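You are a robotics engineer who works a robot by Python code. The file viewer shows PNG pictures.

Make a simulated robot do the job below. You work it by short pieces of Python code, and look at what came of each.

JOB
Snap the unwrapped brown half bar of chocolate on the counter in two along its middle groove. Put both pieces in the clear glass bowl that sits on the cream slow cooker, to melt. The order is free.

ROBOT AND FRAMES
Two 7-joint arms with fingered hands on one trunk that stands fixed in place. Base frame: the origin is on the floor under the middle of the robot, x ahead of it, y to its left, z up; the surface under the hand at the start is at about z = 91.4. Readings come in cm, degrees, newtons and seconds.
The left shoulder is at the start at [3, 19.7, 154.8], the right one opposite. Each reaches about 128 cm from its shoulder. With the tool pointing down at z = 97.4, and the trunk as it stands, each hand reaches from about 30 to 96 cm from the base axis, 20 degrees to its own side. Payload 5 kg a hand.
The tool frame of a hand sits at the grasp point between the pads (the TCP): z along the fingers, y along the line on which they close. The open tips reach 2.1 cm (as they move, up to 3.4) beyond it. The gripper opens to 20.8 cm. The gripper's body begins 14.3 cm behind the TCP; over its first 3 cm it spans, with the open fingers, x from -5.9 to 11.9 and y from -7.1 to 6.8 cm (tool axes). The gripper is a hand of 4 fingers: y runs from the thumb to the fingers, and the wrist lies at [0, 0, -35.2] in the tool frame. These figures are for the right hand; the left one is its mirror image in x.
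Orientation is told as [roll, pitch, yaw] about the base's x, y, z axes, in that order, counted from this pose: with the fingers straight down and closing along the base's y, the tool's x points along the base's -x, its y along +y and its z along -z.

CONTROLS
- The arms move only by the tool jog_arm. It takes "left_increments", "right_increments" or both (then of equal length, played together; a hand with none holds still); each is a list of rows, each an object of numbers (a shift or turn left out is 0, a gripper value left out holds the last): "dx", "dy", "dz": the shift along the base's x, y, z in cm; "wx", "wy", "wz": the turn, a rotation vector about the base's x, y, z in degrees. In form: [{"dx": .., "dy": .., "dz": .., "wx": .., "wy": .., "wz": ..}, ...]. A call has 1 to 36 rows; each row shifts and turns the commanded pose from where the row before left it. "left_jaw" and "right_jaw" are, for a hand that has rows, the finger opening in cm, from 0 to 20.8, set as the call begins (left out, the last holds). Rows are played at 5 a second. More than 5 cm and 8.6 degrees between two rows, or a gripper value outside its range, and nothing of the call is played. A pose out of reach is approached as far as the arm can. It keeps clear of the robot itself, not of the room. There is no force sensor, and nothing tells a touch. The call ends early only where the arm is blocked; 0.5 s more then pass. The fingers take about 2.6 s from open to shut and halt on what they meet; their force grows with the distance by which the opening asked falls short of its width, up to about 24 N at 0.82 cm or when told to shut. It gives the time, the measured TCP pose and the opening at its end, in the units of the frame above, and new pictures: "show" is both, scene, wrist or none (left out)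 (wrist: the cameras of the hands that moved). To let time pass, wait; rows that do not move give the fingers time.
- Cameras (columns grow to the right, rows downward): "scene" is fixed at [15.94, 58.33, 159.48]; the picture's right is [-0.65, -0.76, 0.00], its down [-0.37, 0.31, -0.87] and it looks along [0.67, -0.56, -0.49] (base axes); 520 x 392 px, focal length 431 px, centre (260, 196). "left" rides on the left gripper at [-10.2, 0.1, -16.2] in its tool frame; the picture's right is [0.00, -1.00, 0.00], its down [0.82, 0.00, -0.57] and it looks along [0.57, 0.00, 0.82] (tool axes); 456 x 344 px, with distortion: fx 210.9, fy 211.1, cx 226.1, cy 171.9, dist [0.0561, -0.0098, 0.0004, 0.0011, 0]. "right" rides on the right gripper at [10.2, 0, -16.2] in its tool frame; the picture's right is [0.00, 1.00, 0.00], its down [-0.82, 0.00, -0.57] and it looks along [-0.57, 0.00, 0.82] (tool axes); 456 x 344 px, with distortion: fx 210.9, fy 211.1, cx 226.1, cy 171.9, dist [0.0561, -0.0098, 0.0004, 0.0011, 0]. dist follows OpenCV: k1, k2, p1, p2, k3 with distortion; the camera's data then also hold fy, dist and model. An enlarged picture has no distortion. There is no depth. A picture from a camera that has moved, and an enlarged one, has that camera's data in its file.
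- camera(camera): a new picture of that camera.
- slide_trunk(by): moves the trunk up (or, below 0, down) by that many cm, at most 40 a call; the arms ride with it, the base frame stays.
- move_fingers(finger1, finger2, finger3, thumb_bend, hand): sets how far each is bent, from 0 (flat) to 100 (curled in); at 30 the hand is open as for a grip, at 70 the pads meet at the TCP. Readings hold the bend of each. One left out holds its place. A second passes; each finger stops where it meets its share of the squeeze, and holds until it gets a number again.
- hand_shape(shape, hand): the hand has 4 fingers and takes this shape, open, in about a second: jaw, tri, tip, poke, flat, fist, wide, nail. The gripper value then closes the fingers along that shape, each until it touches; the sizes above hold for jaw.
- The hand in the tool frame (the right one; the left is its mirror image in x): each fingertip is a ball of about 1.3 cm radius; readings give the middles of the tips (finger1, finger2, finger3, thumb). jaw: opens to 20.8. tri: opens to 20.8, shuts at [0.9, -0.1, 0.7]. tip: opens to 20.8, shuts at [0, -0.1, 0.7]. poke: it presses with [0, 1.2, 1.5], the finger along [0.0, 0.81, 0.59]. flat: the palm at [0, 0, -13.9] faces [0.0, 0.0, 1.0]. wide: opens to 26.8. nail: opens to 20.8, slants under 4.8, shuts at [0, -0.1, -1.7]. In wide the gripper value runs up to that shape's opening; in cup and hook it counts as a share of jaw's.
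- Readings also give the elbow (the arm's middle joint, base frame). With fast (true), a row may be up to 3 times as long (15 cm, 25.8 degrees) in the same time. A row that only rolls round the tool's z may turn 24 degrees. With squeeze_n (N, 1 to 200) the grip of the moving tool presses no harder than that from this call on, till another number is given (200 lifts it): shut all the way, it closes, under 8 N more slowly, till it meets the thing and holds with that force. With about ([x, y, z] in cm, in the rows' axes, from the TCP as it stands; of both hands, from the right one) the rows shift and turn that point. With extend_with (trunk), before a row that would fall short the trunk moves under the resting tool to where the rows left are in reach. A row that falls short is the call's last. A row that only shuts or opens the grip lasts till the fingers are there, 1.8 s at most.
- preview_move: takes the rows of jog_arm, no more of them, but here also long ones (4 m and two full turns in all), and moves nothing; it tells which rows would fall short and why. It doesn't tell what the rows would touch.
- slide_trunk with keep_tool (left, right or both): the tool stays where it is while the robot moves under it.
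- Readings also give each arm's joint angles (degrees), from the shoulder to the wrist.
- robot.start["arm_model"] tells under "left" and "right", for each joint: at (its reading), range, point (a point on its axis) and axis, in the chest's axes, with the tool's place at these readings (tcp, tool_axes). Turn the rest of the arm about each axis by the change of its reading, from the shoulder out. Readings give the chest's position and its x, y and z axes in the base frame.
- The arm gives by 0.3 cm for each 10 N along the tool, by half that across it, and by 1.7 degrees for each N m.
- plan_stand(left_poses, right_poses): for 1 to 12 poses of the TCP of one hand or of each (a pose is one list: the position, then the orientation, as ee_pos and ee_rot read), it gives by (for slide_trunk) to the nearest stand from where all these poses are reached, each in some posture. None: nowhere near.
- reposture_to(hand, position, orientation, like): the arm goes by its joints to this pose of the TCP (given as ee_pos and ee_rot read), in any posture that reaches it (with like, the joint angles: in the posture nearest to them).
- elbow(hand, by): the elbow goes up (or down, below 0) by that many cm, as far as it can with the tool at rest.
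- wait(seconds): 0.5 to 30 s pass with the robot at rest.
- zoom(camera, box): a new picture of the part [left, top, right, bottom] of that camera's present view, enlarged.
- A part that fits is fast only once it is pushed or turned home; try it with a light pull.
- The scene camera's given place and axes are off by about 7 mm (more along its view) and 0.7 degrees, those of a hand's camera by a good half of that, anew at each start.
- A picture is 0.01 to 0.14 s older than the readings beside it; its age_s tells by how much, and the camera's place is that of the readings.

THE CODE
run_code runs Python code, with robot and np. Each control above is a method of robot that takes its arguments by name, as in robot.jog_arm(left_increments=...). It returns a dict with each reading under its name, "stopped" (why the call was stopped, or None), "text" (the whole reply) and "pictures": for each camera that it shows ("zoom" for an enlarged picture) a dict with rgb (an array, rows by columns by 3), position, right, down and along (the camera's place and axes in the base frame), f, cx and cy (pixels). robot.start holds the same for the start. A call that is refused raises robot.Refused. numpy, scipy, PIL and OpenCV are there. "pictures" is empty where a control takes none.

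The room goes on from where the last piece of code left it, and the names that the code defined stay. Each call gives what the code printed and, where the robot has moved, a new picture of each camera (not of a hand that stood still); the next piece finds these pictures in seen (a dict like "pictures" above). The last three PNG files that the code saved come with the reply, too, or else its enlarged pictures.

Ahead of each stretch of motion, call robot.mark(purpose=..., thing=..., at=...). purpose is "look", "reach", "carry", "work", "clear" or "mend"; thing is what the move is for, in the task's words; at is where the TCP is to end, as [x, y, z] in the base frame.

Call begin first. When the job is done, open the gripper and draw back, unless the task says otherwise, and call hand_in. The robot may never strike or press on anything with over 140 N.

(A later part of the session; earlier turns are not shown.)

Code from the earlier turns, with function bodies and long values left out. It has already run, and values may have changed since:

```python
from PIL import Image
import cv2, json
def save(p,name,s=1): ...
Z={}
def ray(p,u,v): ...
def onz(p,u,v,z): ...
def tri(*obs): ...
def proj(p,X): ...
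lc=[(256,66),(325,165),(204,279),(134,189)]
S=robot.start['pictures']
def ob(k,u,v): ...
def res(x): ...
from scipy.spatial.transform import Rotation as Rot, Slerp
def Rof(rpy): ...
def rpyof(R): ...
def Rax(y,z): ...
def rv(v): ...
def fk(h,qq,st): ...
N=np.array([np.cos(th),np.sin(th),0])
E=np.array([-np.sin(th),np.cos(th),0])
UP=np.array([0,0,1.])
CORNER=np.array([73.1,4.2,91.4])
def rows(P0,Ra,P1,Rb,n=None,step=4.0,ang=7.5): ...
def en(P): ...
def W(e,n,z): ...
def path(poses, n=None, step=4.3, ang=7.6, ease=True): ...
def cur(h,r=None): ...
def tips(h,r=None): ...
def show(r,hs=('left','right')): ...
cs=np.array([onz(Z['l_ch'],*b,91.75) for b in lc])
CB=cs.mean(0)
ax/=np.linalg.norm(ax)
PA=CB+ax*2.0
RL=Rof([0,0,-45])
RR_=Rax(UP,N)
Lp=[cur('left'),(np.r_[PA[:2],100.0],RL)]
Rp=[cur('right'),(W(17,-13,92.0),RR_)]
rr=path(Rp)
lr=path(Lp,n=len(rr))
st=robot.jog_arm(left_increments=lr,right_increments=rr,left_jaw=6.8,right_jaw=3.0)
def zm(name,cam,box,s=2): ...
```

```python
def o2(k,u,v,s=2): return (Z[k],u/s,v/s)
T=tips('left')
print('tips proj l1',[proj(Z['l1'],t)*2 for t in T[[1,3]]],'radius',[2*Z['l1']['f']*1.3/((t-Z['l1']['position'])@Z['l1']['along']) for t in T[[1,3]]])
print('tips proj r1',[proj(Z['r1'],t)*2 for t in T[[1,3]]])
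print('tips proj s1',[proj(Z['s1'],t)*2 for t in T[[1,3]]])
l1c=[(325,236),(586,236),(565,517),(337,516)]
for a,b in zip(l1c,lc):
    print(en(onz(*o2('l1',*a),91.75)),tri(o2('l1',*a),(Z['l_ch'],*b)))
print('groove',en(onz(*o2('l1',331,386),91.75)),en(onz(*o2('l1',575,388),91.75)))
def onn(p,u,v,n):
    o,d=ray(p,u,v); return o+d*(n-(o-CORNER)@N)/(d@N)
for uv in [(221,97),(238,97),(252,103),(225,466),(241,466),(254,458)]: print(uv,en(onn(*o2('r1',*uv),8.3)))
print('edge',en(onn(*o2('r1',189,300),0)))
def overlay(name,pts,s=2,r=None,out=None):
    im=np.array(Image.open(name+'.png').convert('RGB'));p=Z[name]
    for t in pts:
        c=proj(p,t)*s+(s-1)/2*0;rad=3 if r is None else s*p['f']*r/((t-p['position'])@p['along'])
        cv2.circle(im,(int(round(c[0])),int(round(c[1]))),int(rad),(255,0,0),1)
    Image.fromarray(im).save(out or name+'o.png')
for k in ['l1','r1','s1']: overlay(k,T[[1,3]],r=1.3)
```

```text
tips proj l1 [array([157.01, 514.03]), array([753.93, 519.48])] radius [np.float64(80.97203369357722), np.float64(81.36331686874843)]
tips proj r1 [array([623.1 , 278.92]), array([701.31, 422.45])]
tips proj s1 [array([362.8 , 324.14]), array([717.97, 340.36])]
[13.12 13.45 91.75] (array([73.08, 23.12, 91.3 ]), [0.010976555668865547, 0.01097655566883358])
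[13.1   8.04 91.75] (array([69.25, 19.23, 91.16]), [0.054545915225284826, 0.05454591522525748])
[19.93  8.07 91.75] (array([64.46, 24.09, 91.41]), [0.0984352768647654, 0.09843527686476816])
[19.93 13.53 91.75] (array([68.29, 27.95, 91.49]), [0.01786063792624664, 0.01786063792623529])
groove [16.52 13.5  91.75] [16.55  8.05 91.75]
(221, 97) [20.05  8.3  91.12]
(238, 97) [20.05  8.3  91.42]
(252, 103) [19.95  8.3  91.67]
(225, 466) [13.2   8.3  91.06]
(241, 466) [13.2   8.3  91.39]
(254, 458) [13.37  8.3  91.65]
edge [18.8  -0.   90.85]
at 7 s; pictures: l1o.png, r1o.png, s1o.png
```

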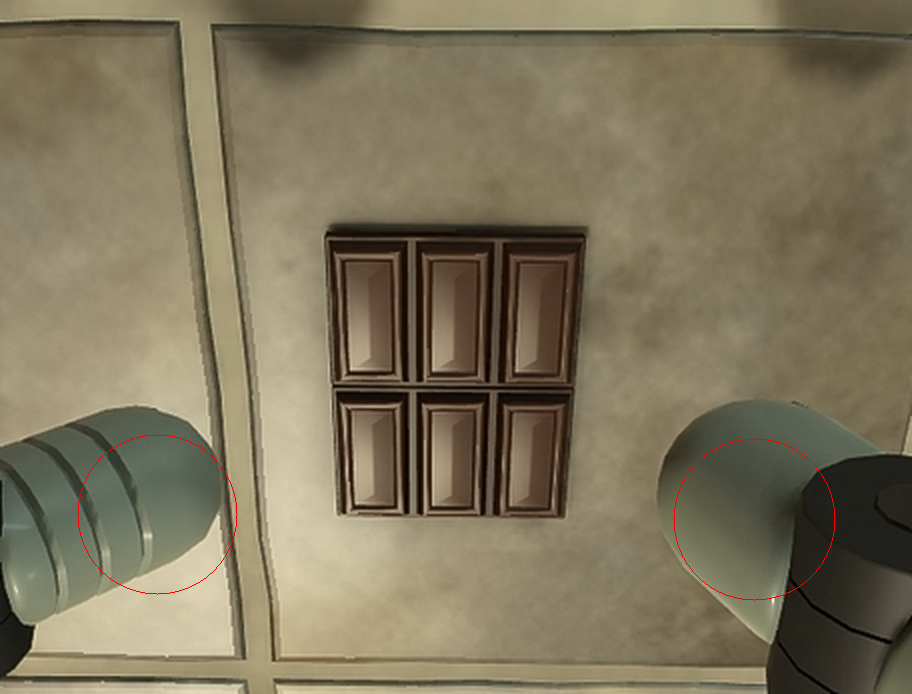

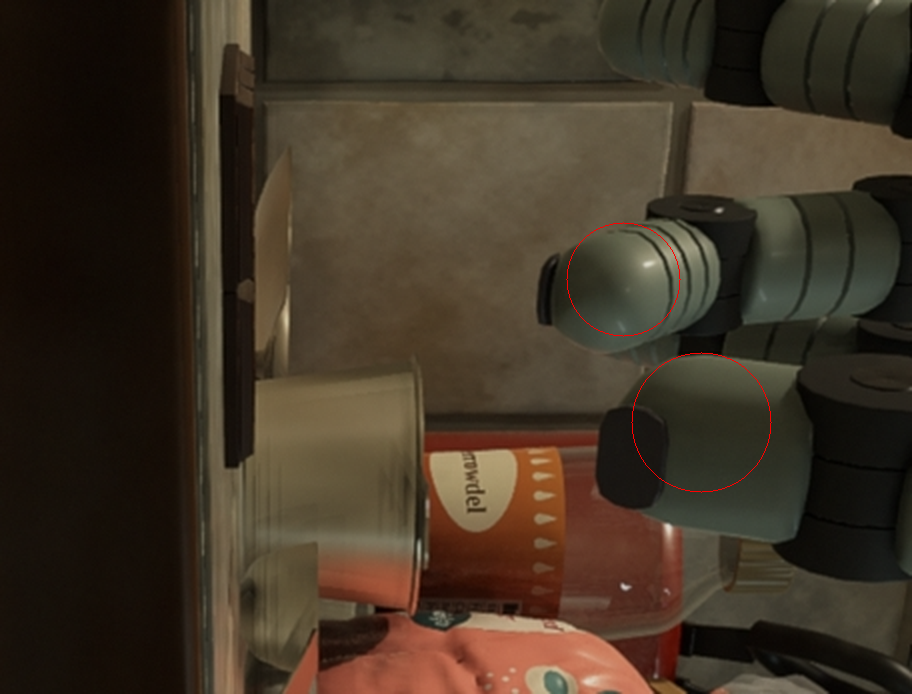

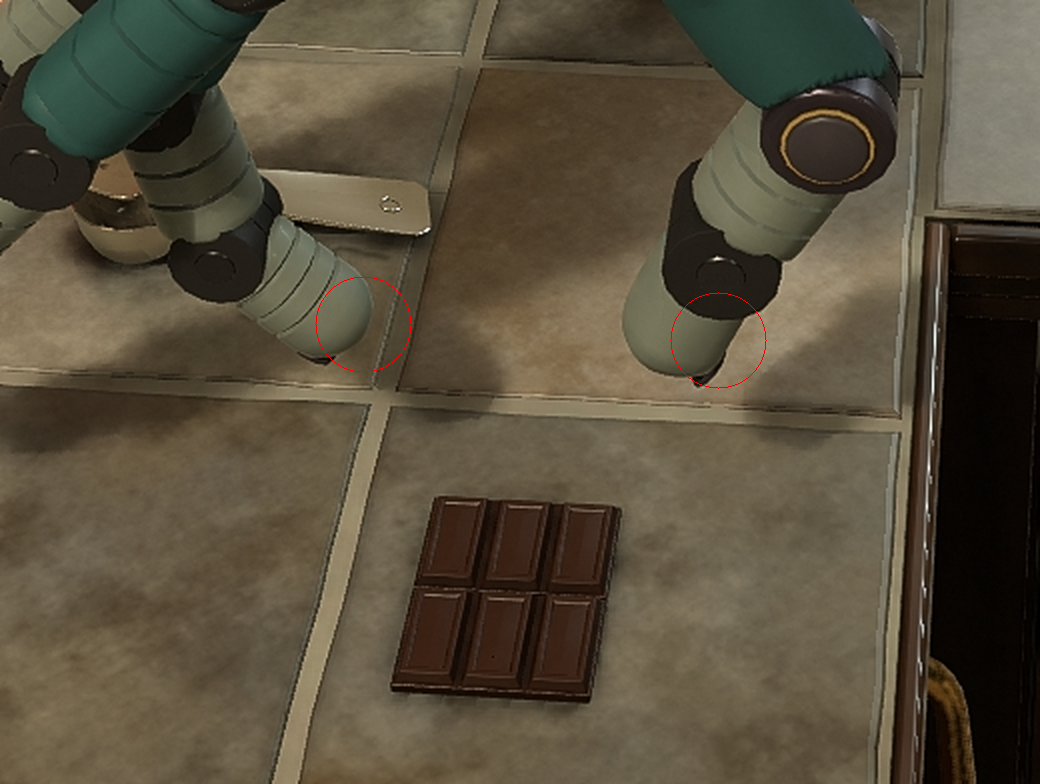

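```python
PA=W(14.9,10.55,95.0);RL=Rof([0,0,-44.5])
st=robot.jog_arm(left_increments=rows(*cur('left'),PA,RL,n=3),left_jaw=5.5)
show(st,['left']);print([en(t) for t in tips('left')])
zm('l2','left',[148,90,308,210]);zm('r2','right',[195,65,295,140]);zm('s2','scene',[170,285,270,360])
```

```text
t 8.4 stopped None
left [70.1, 22.13, 95.12] [14.71 10.69 95.12] [-0.5, 0.2, -45.0] w 5.52 bend [0.0, 63.0, 0.0, 48.0] 
  tips [[-3.62, 16.24, -1.99], [-0.04, 4.01, -0.97], [3.66, 16.3, -1.95], [0.01, -4.15, -1.16]] 
  q [9.0, 64.7, 0.0, 90.5, -44.0, 28.9, 75.8] elbow [47.71, 32.01, 168.14]
[array([10.94, 26.91, 96.96]), array([14.63, 14.7 , 96.05]), array([18.22, 27.03, 96.94]), array([14.75,  6.55, 96.32])]
at 8 s; pictures: scene, left, l2.png, r2.png, s2.png
```

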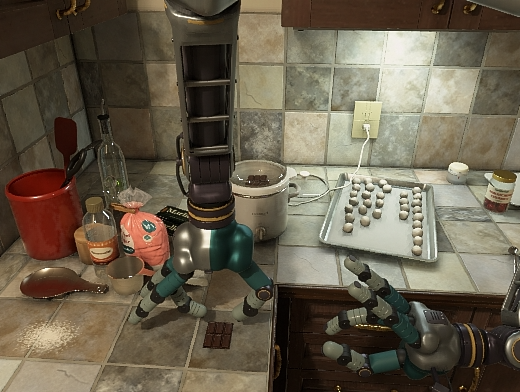

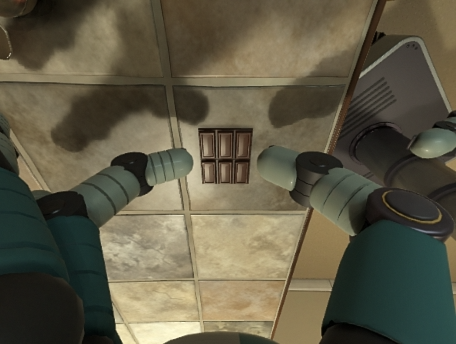

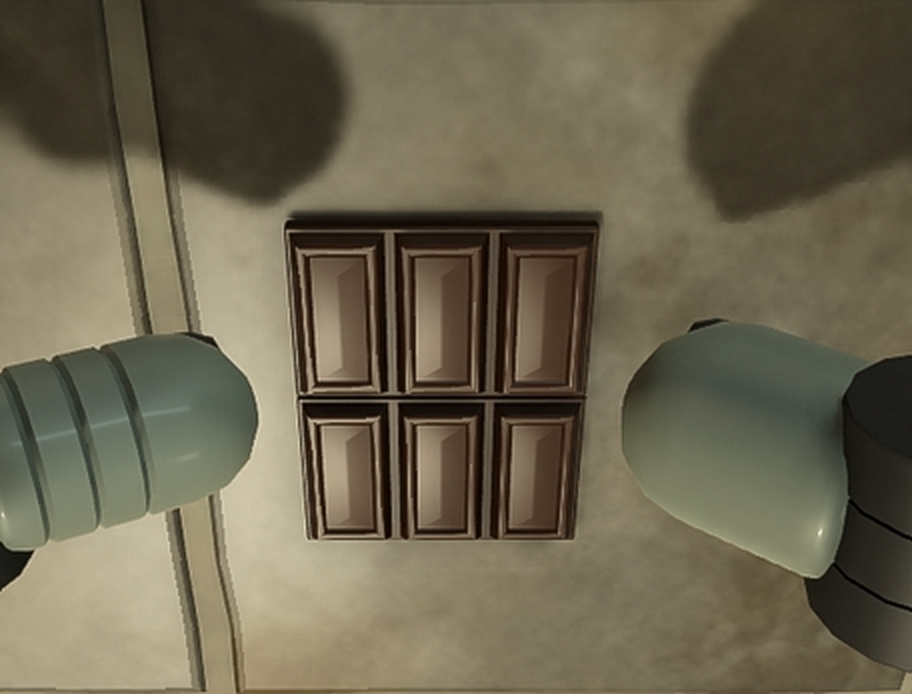

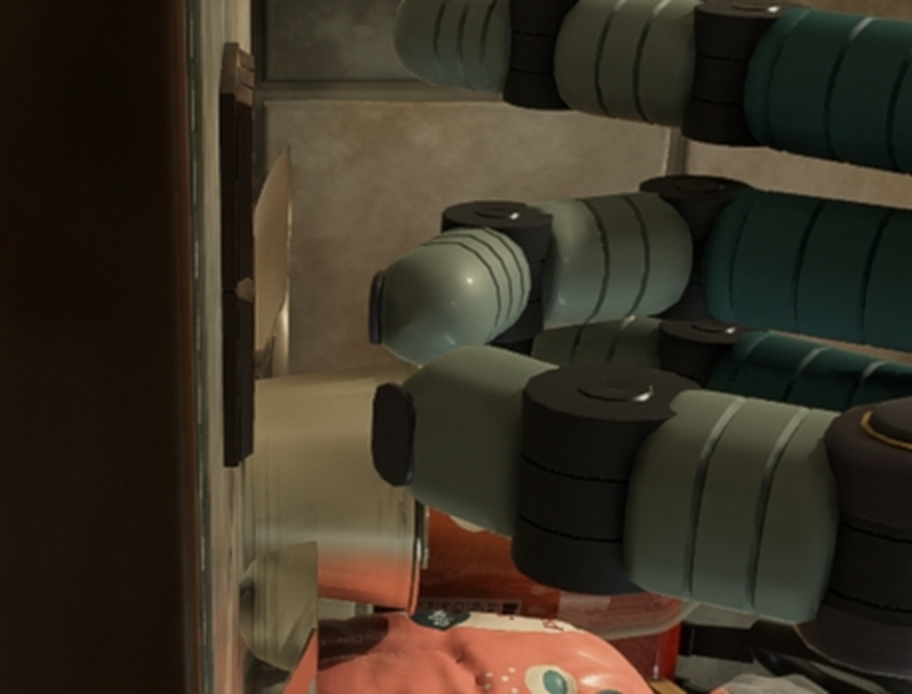

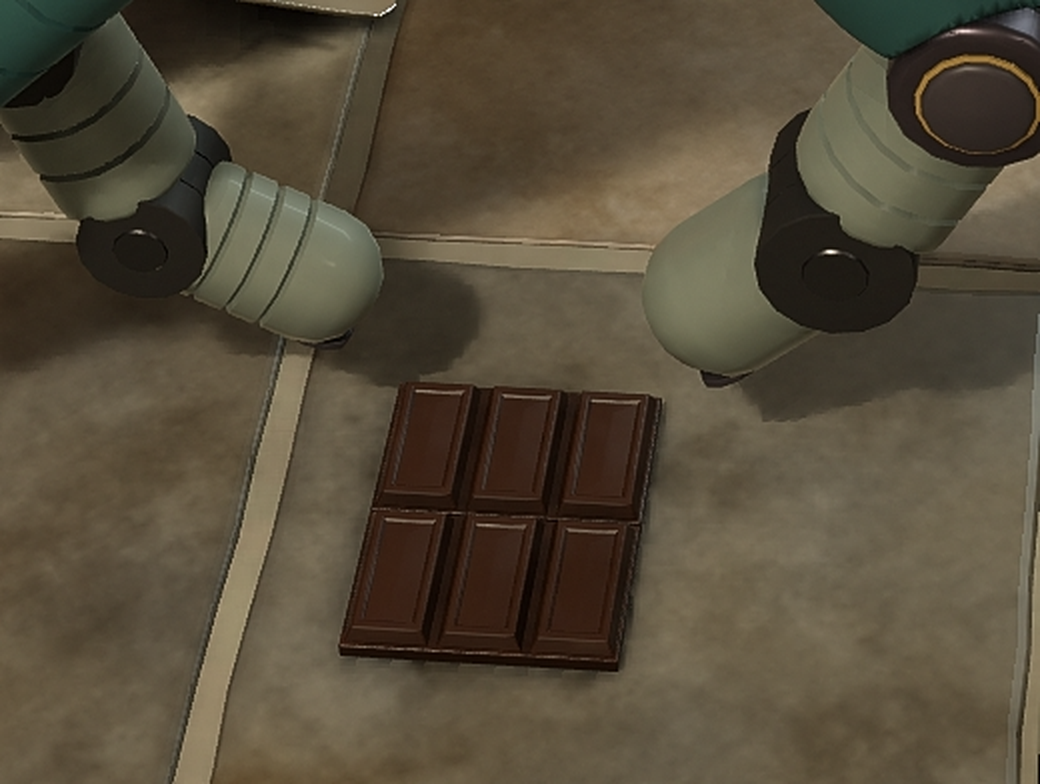

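```python
T=tips('left')
print('tips proj l2',[proj(Z['l2'],t)*2 for t in T[[1,3]]])
print('tips proj r2',[proj(Z['r2'],t)*2 for t in T[[1,3]]])
for a in [(286,229),(599,229),(575,539),(305,539),(300,397),(585,397)]: print(en(onz(*o2('l2',*a),91.7)))
zm('r2b','right',[205,95,265,140]);zm('s2b','scene',[180,295,255,330])
print(cur('left'))
```

```text
tips proj l2 [array([166.13, 444.73]), array([712.12, 458.73])]
tips proj r2 [array([453.87, 300.45]), array([499.09, 418.56])]
[13.08 13.23 91.7 ]
[13.1   7.84 91.7 ]
[19.89  7.85 91.7 ]
[19.85 13.36 91.7 ]
[16.46 13.23 91.7 ]
[16.49  7.86 91.7 ]
(array([70.1 , 22.13, 95.12]), array([[-0.71,  0.71, -0.01],
       [ 0.71,  0.71, -0.  ],
       [ 0.  , -0.01, -1.  ]]))
at 8 s; pictures: r2b.png, s2b.png
```

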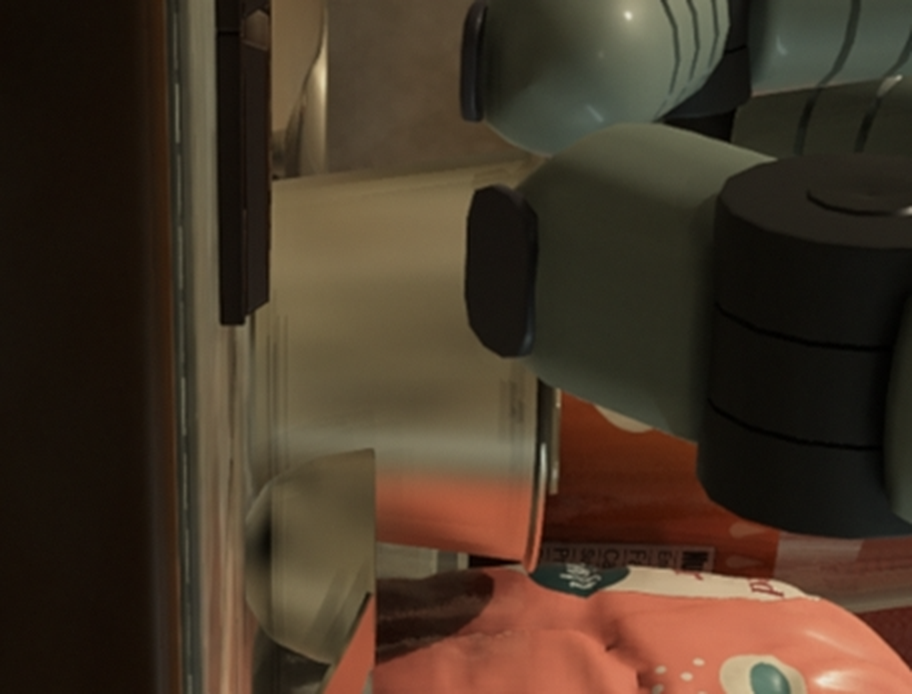

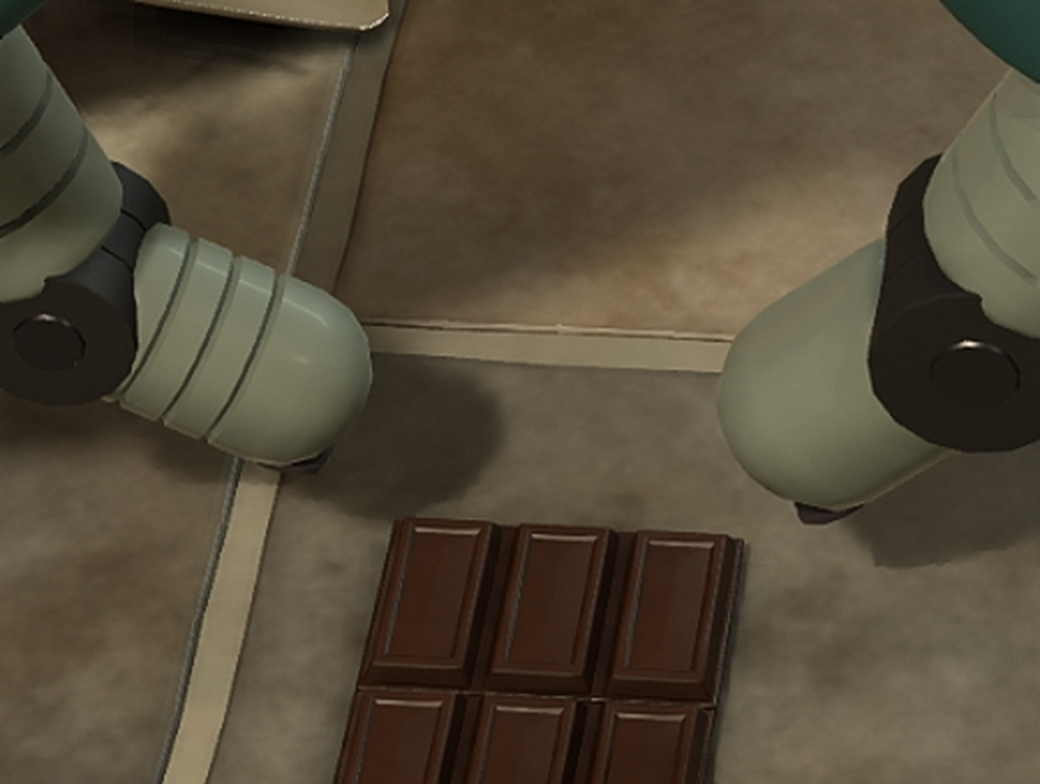

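```python
def inc(d=(0,0,0),w=(0,0,0)): return dict(dx=float(d[0]),dy=float(d[1]),dz=float(d[2]),wx=float(w[0]),wy=float(w[1]),wz=float(w[2]))
robot.mark(purpose='reach',thing='half bar of chocolate',at=[70.0,22.2,91.3])
st=robot.jog_arm(left_increments=[inc(E*0.12-N*0.03-UP*1.2,(0.1,0.1,0.3)),inc(-UP*1.2),inc(-UP*0.9),inc(-UP*0.55)],left_jaw=4.9)
show(st,['left']);print([en(t) for t in tips('left')])
zm('l3','left',[168,100,288,190]);zm('r3','right',[205,85,265,140]);zm('s3','scene',[180,300,260,360])
```

```text
t 9.8 stopped None
left [69.78, 22.01, 91.44] [14.85 10.38 91.44] [0.0, 0.0, -44.6] w 4.75 bend [1.0, 67.0, 1.0, 50.0] 
  tips [[-3.73, 16.0, -1.7], [0.02, 3.4, -1.78], [3.69, 16.05, -1.63], [-0.08, -4.07, -1.7]] 
  q [8.6, 68.4, -1.8, 88.3, -44.3, 26.6, 76.6] elbow [48.55, 31.01, 165.2]
[array([11.09, 26.37, 93.14]), array([14.87, 13.78, 93.22]), array([18.51, 26.43, 93.07]), array([14.78,  6.31, 93.14])]
at 10 s; pictures: scene, left, l3.png, r3.png, s3.png
```

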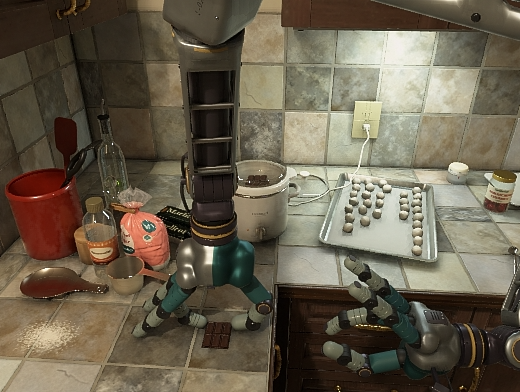

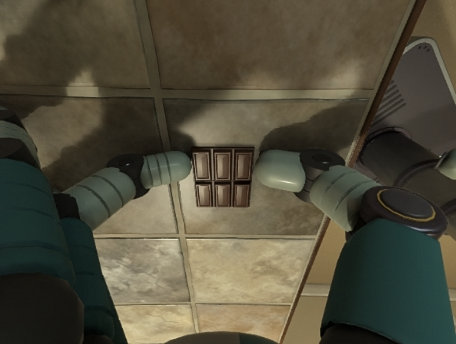

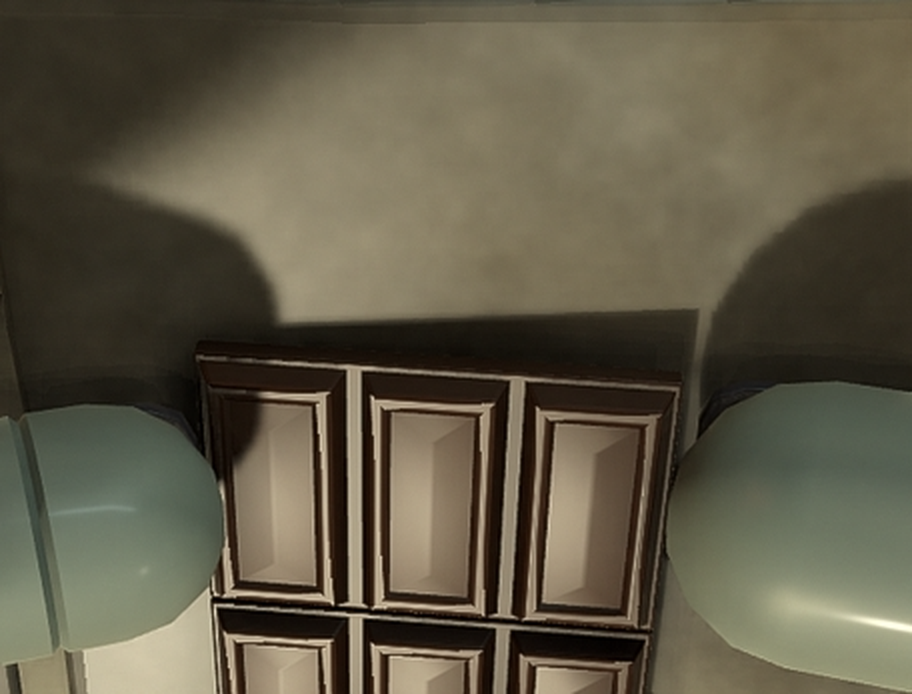

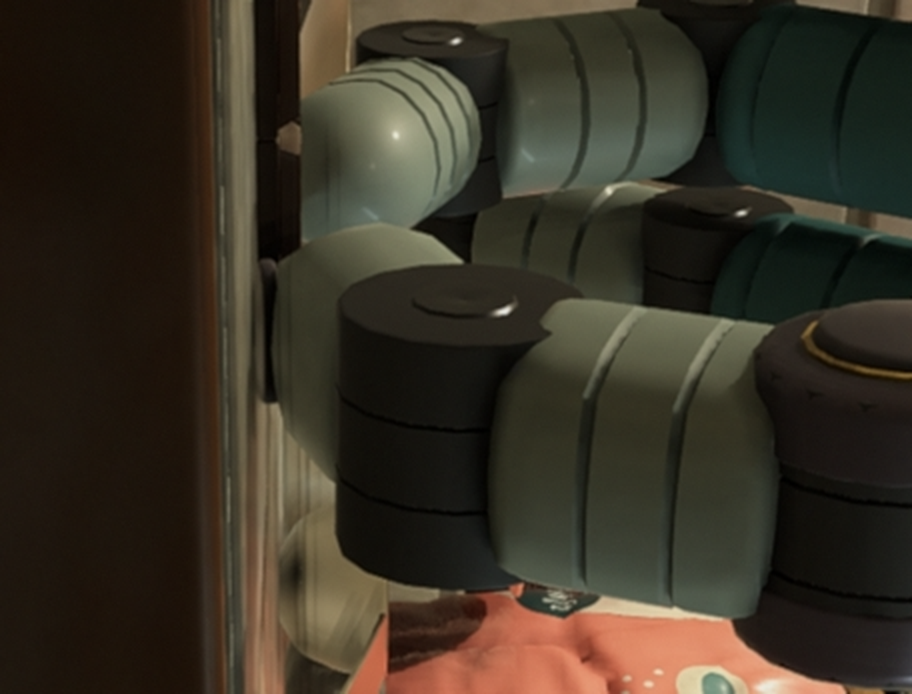

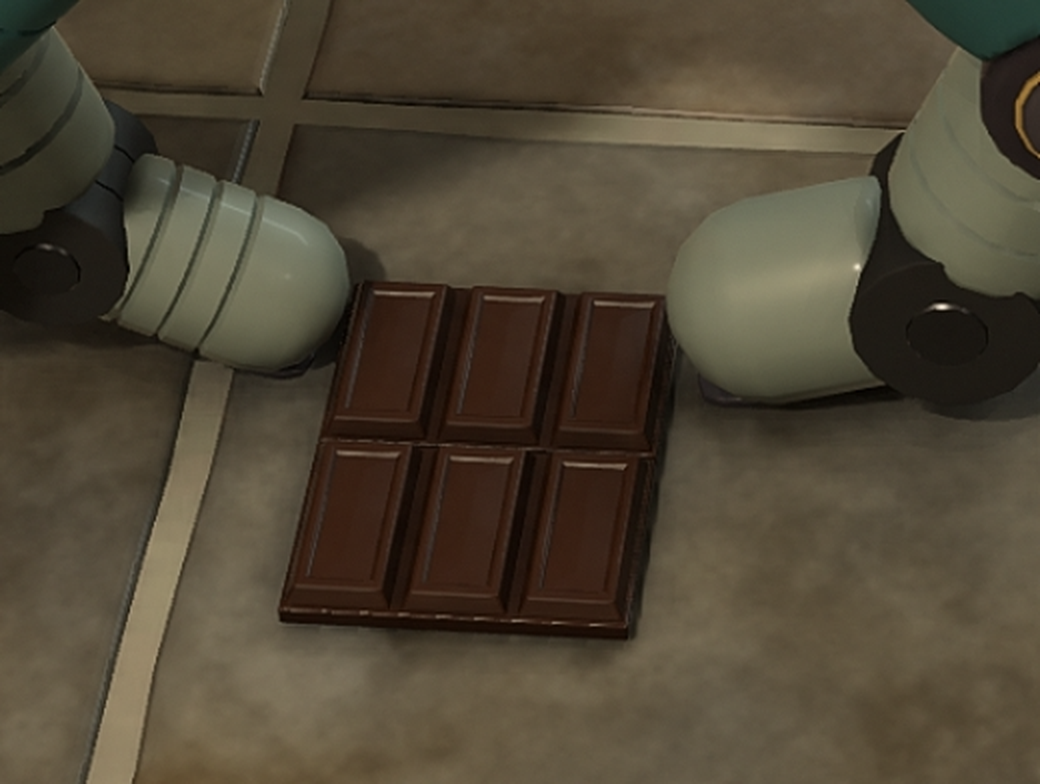

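```python
zm('l3','left',[168,125,288,215]);zm('r3','right',[205,85,265,140]);zm('s3','scene',[180,300,260,360])
r=robot.camera(camera='left');print(r['text']);print(r.keys());print(r['pictures']['left']['position'],st['text'])
```

```text
taken
dict_keys(['stopped', 'text', 'taken', 'pictures'])
[ 77.18  14.84 107.48] time_s: 9.8
left_ee_pos: [69.78, 22.01, 91.44]
left_ee_rot: [0.0, 0.0, -44.6]
left_grip_width: 4.75
left_shape: nail
left_bend: [1.0, 67.0, 1.0, 50.0]
left_fingertips: [[-3.73, 16.0, -1.7], [0.02, 3.4, -1.78], [3.69, 16.05, -1.63], [-0.08, -4.07, -1.7]]
left_joint angles: [8.6, 68.4, -1.8, 88.3, -44.3, 26.6, 76.6]
left_elbow: [48.55, 31.01, 165.2]
right_ee_pos: [51.76, 6.71, 92.25]
right_ee_rot: [90.0, -0.2, -44.6]
right_grip_width: 3.06
right_shape: tip
right_bend: [0.0, 64.0, 0.0, 64.0]
right_fingertips: [[3.73, 16.43, -2.04], [0.03, 2.85, 0.82], [-3.73, 16.37, -2.03], [-0.05, -3.07, 0.59]]
right_joint angles: [52.9, 106.3, 8.2, 98.2, -88.9, -66.5, -40.2]
right_elbow: [30.52, -46.64, 126.15]
left joints allow a turn about the tool's z of: [260.0, -170.0]
trunk travel left (down, up): [-40.0, 9.0]
chest position: [0.46, -0.03, 154.63]
chest axes: [[1.0, 0.0, -0.0031], [0.0, 1.0, 0.0001], [0.0031, -0.0001, 1.0]]
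at 10 s; pictures: l3.png, r3.png, s3.png
```

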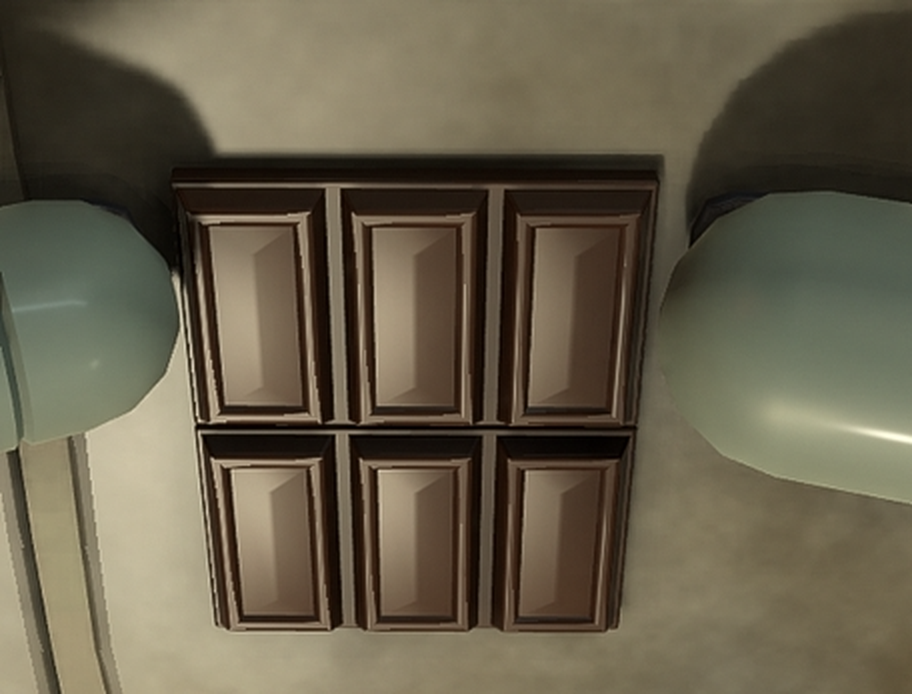

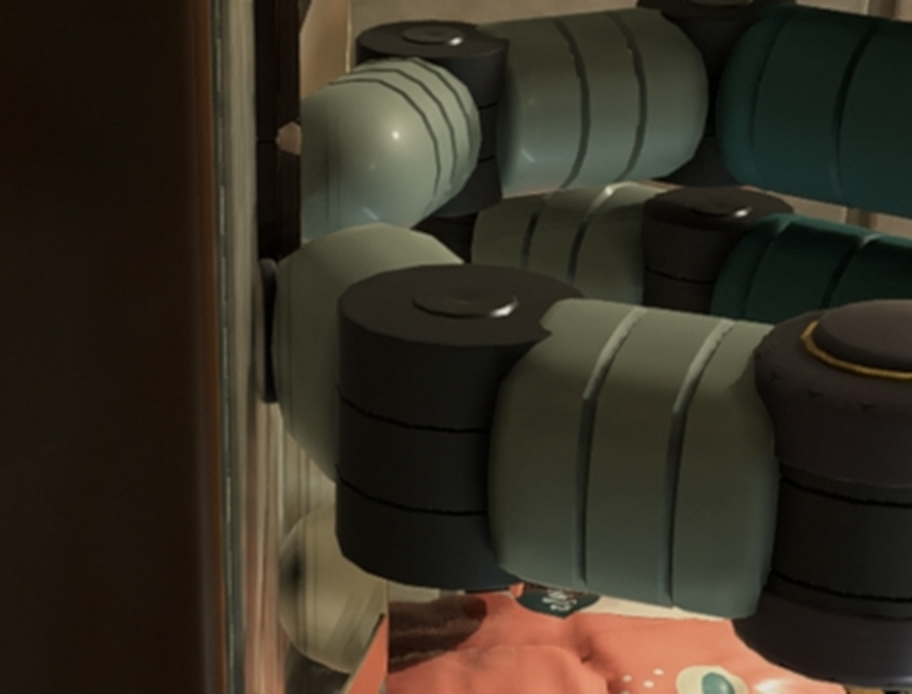

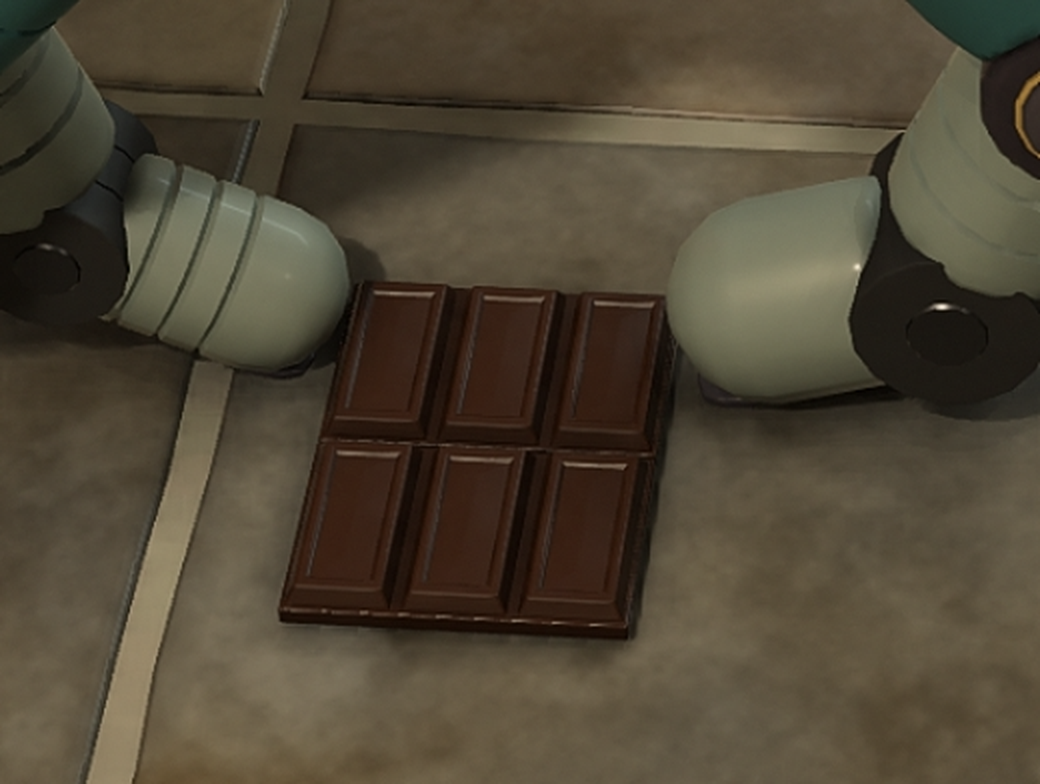

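```python
st=robot.jog_arm(left_increments=[inc()],left_jaw=0,squeeze_n=6)
show(st,['left']);print([en(t) for t in tips('left')])
import time;time.sleep(0.5)
zm('l4','left',[168,125,288,215]);zm('r4','right',[205,85,265,140]);zm('s4','scene',[180,300,260,360])
```

```text
t 11.4 stopped None
left [69.97, 22.19, 91.3] [14.84 10.64 91.3 ] [0.5, 0.0, -44.7] w 4.43 bend [6.0, 66.0, 6.0, 52.0] 
  tips [[-3.68, 15.34, -0.98], [0.03, 3.58, -1.43], [3.71, 15.4, -0.95], [0.05, -3.74, -1.78]] 
  q [8.2, 68.5, -2.4, 88.5, -44.6, 25.9, 77.1] elbow [48.49, 30.91, 165.1]
[array([11.11, 25.96, 92.41]), array([14.86, 14.2 , 92.76]), array([18.5 , 26.04, 92.38]), array([14.9 ,  6.88, 93.05])]
at 12 s; pictures: scene, left, l4.png, r4.png, s4.png
```

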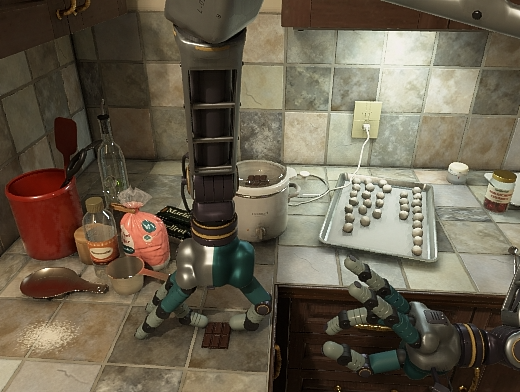

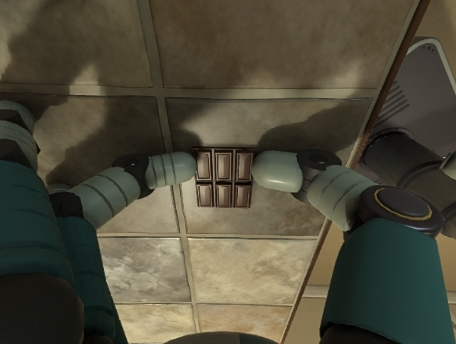

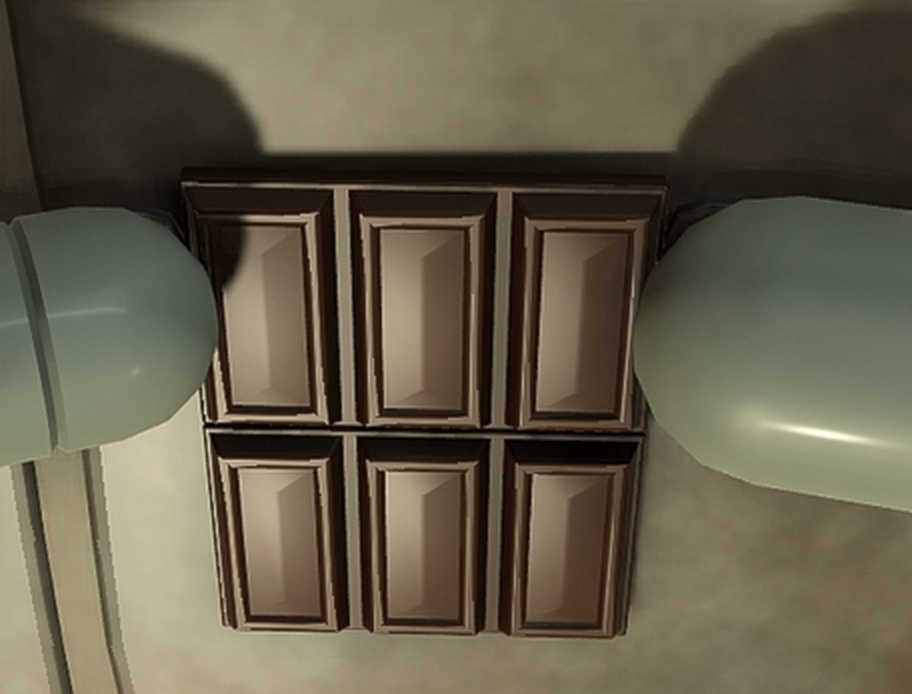

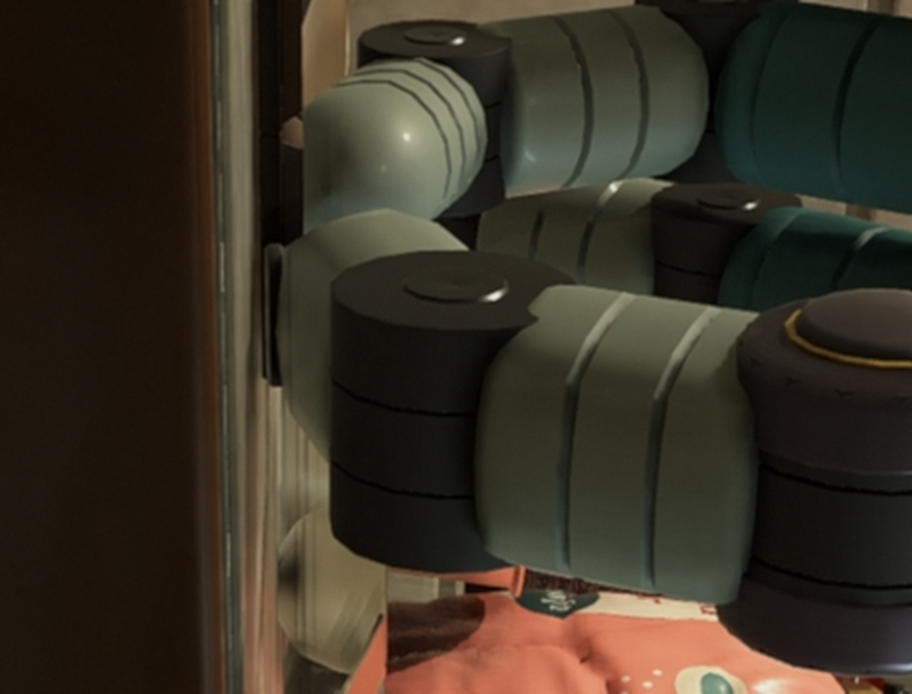

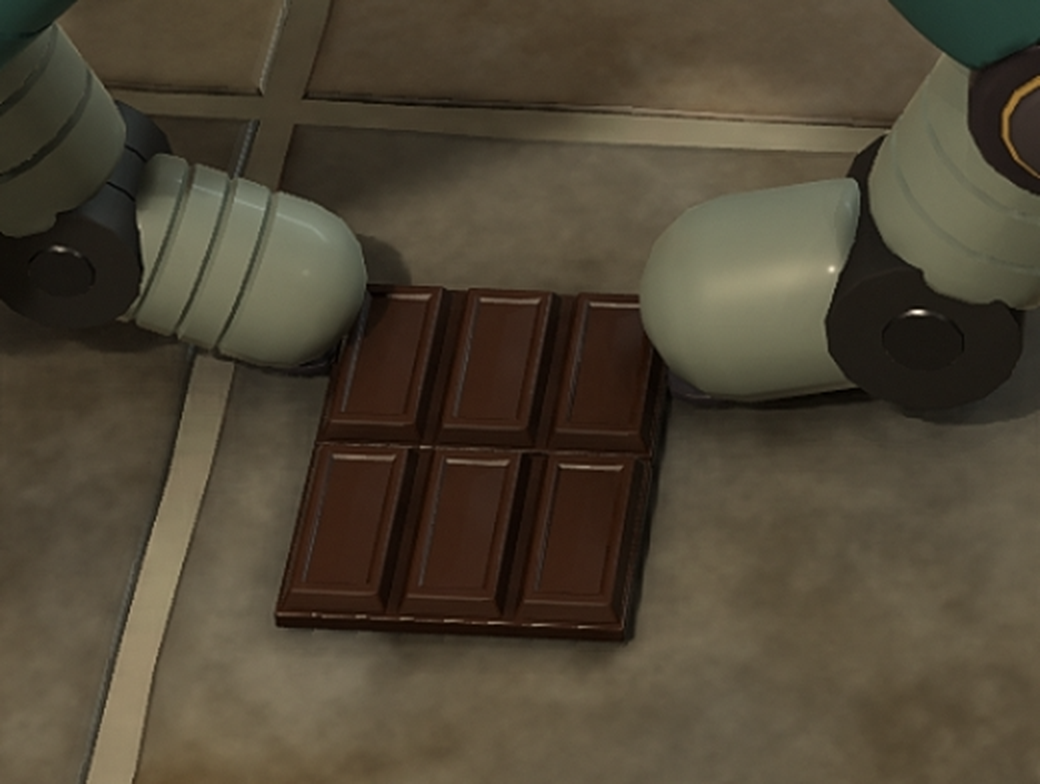

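```python
Q=W(17,1.0,91.3)
robot.mark(purpose='carry',thing='half bar of chocolate',at=[float(x) for x in Q])
st=robot.jog_arm(left_increments=[inc(UP*0.7),inc(UP*0.8),inc(UP*0.8)])
show(st,['left']);print([en(t) for t in tips('left')])
time.sleep(0.4)
zm('l5','left',[168,125,288,215]);zm('r5','right',[205,80,275,140]);zm('s5','scene',[180,295,260,355])
```

```text
t 12.7 stopped None
left [69.83, 21.99, 93.44] [14.8  10.4  93.44] [0.0, 0.2, -44.6] w 4.37 bend [25.0, 66.0, 20.0, 52.0] 
  tips [[-3.76, 12.47, 0.66], [0.03, 3.58, -1.43], [3.74, 13.3, 0.29], [0.05, -3.74, -1.78]] 
  q [8.4, 66.3, -1.3, 89.7, -43.5, 27.6, 75.9] elbow [48.02, 31.24, 166.93]
[array([11.02, 22.86, 92.77]), array([14.82, 13.98, 94.87]), array([18.52, 23.7 , 93.16]), array([14.85,  6.66, 95.22])]
at 13 s; pictures: scene, left, l5.png, r5.png, s5.png
```

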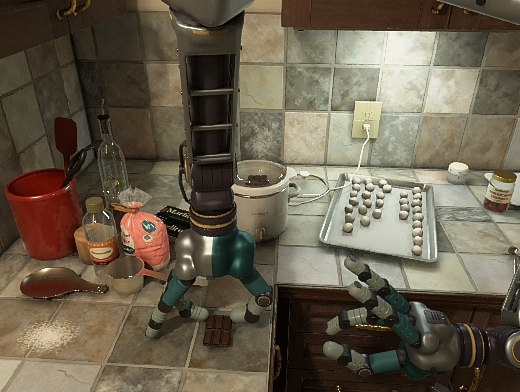

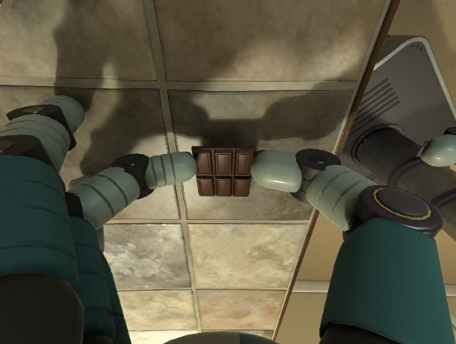

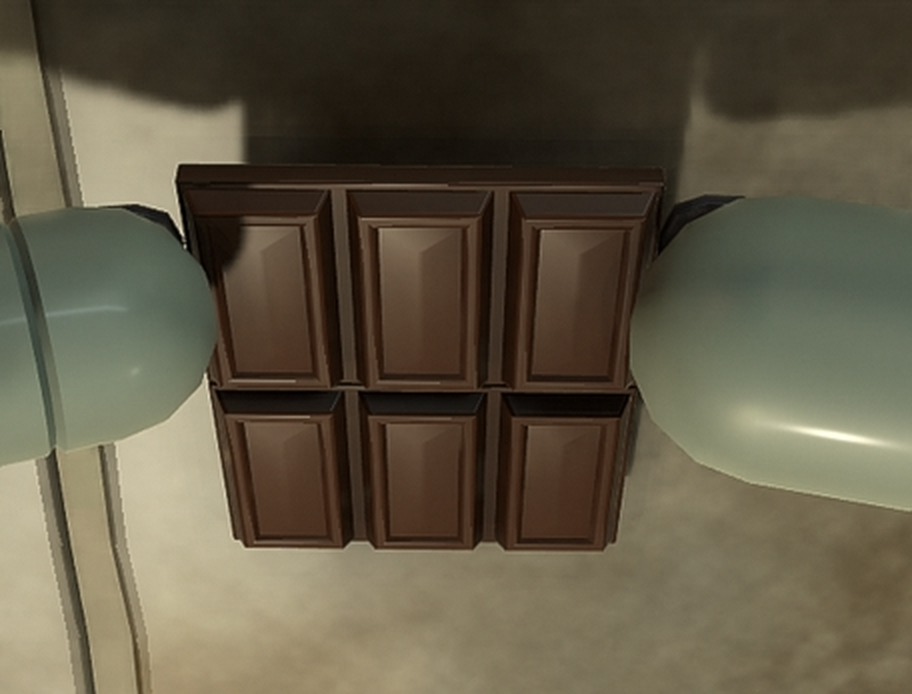

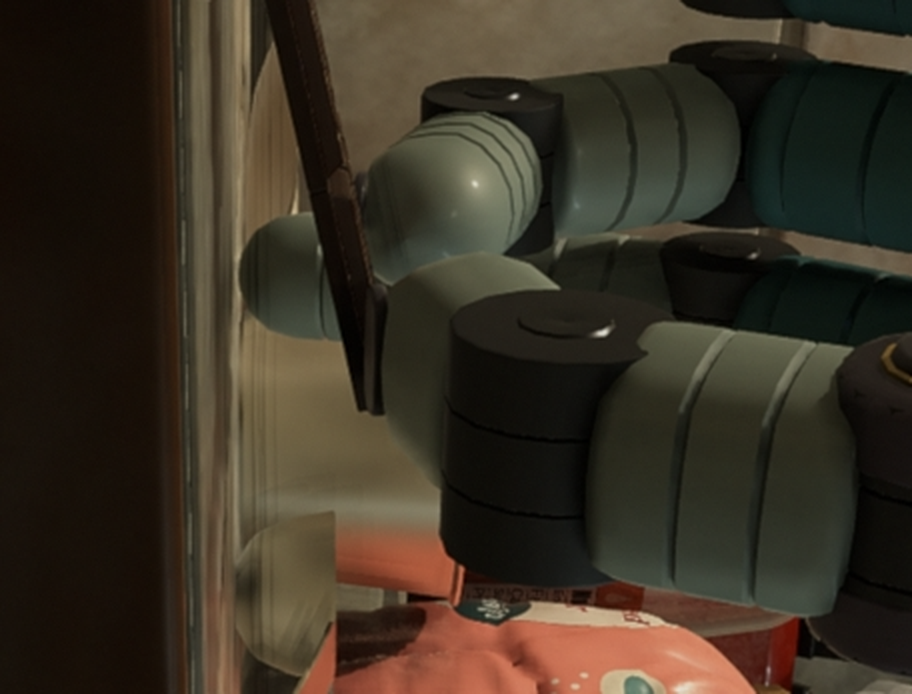

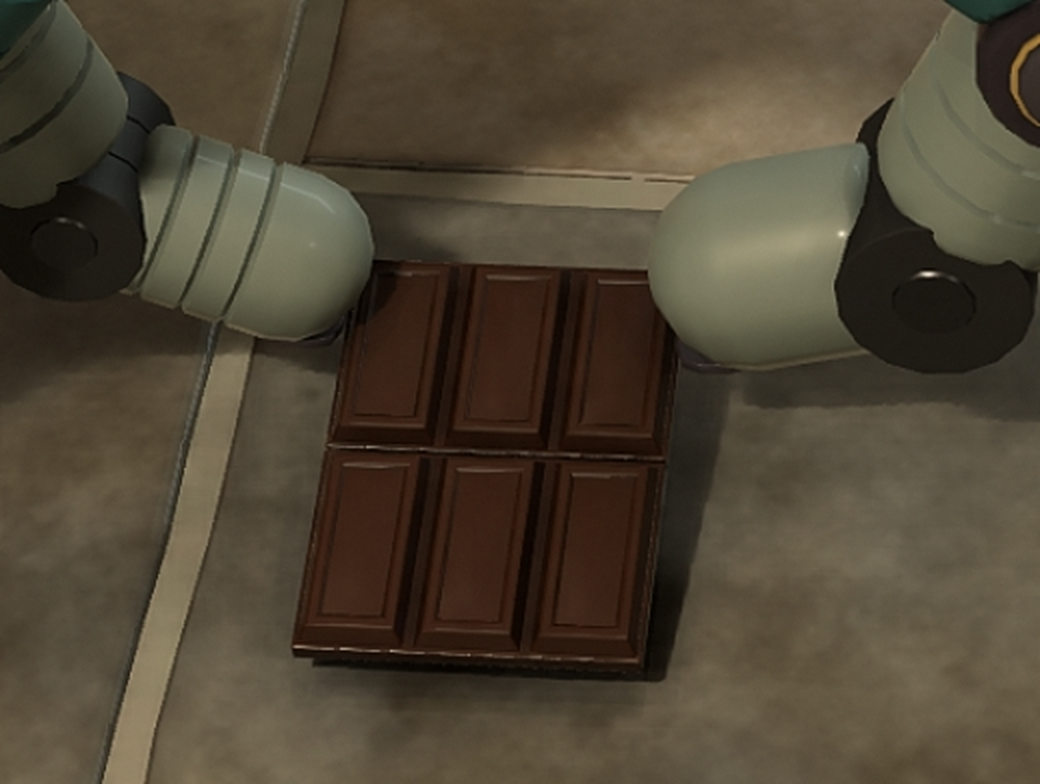

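```python
r=robot.preview_move(left_increments=[inc()]);print(r['text'])
zm('s5b','scene',[120,235,290,363]);zm('r5b','right',[195,30,335,160]);zm('l5b','left',[0,60,300,286])
```

```text
every row is in reach
left fingertips at the last pose, as now bent (base frame): [[81.3, 28.4, 92.9], [72.5, 24.7, 95.0], [76.7, 34.2, 93.3], [67.3, 19.5, 95.3]]
at 13 s; pictures: scene, s5b.png, r5b.png, l5b.png
```

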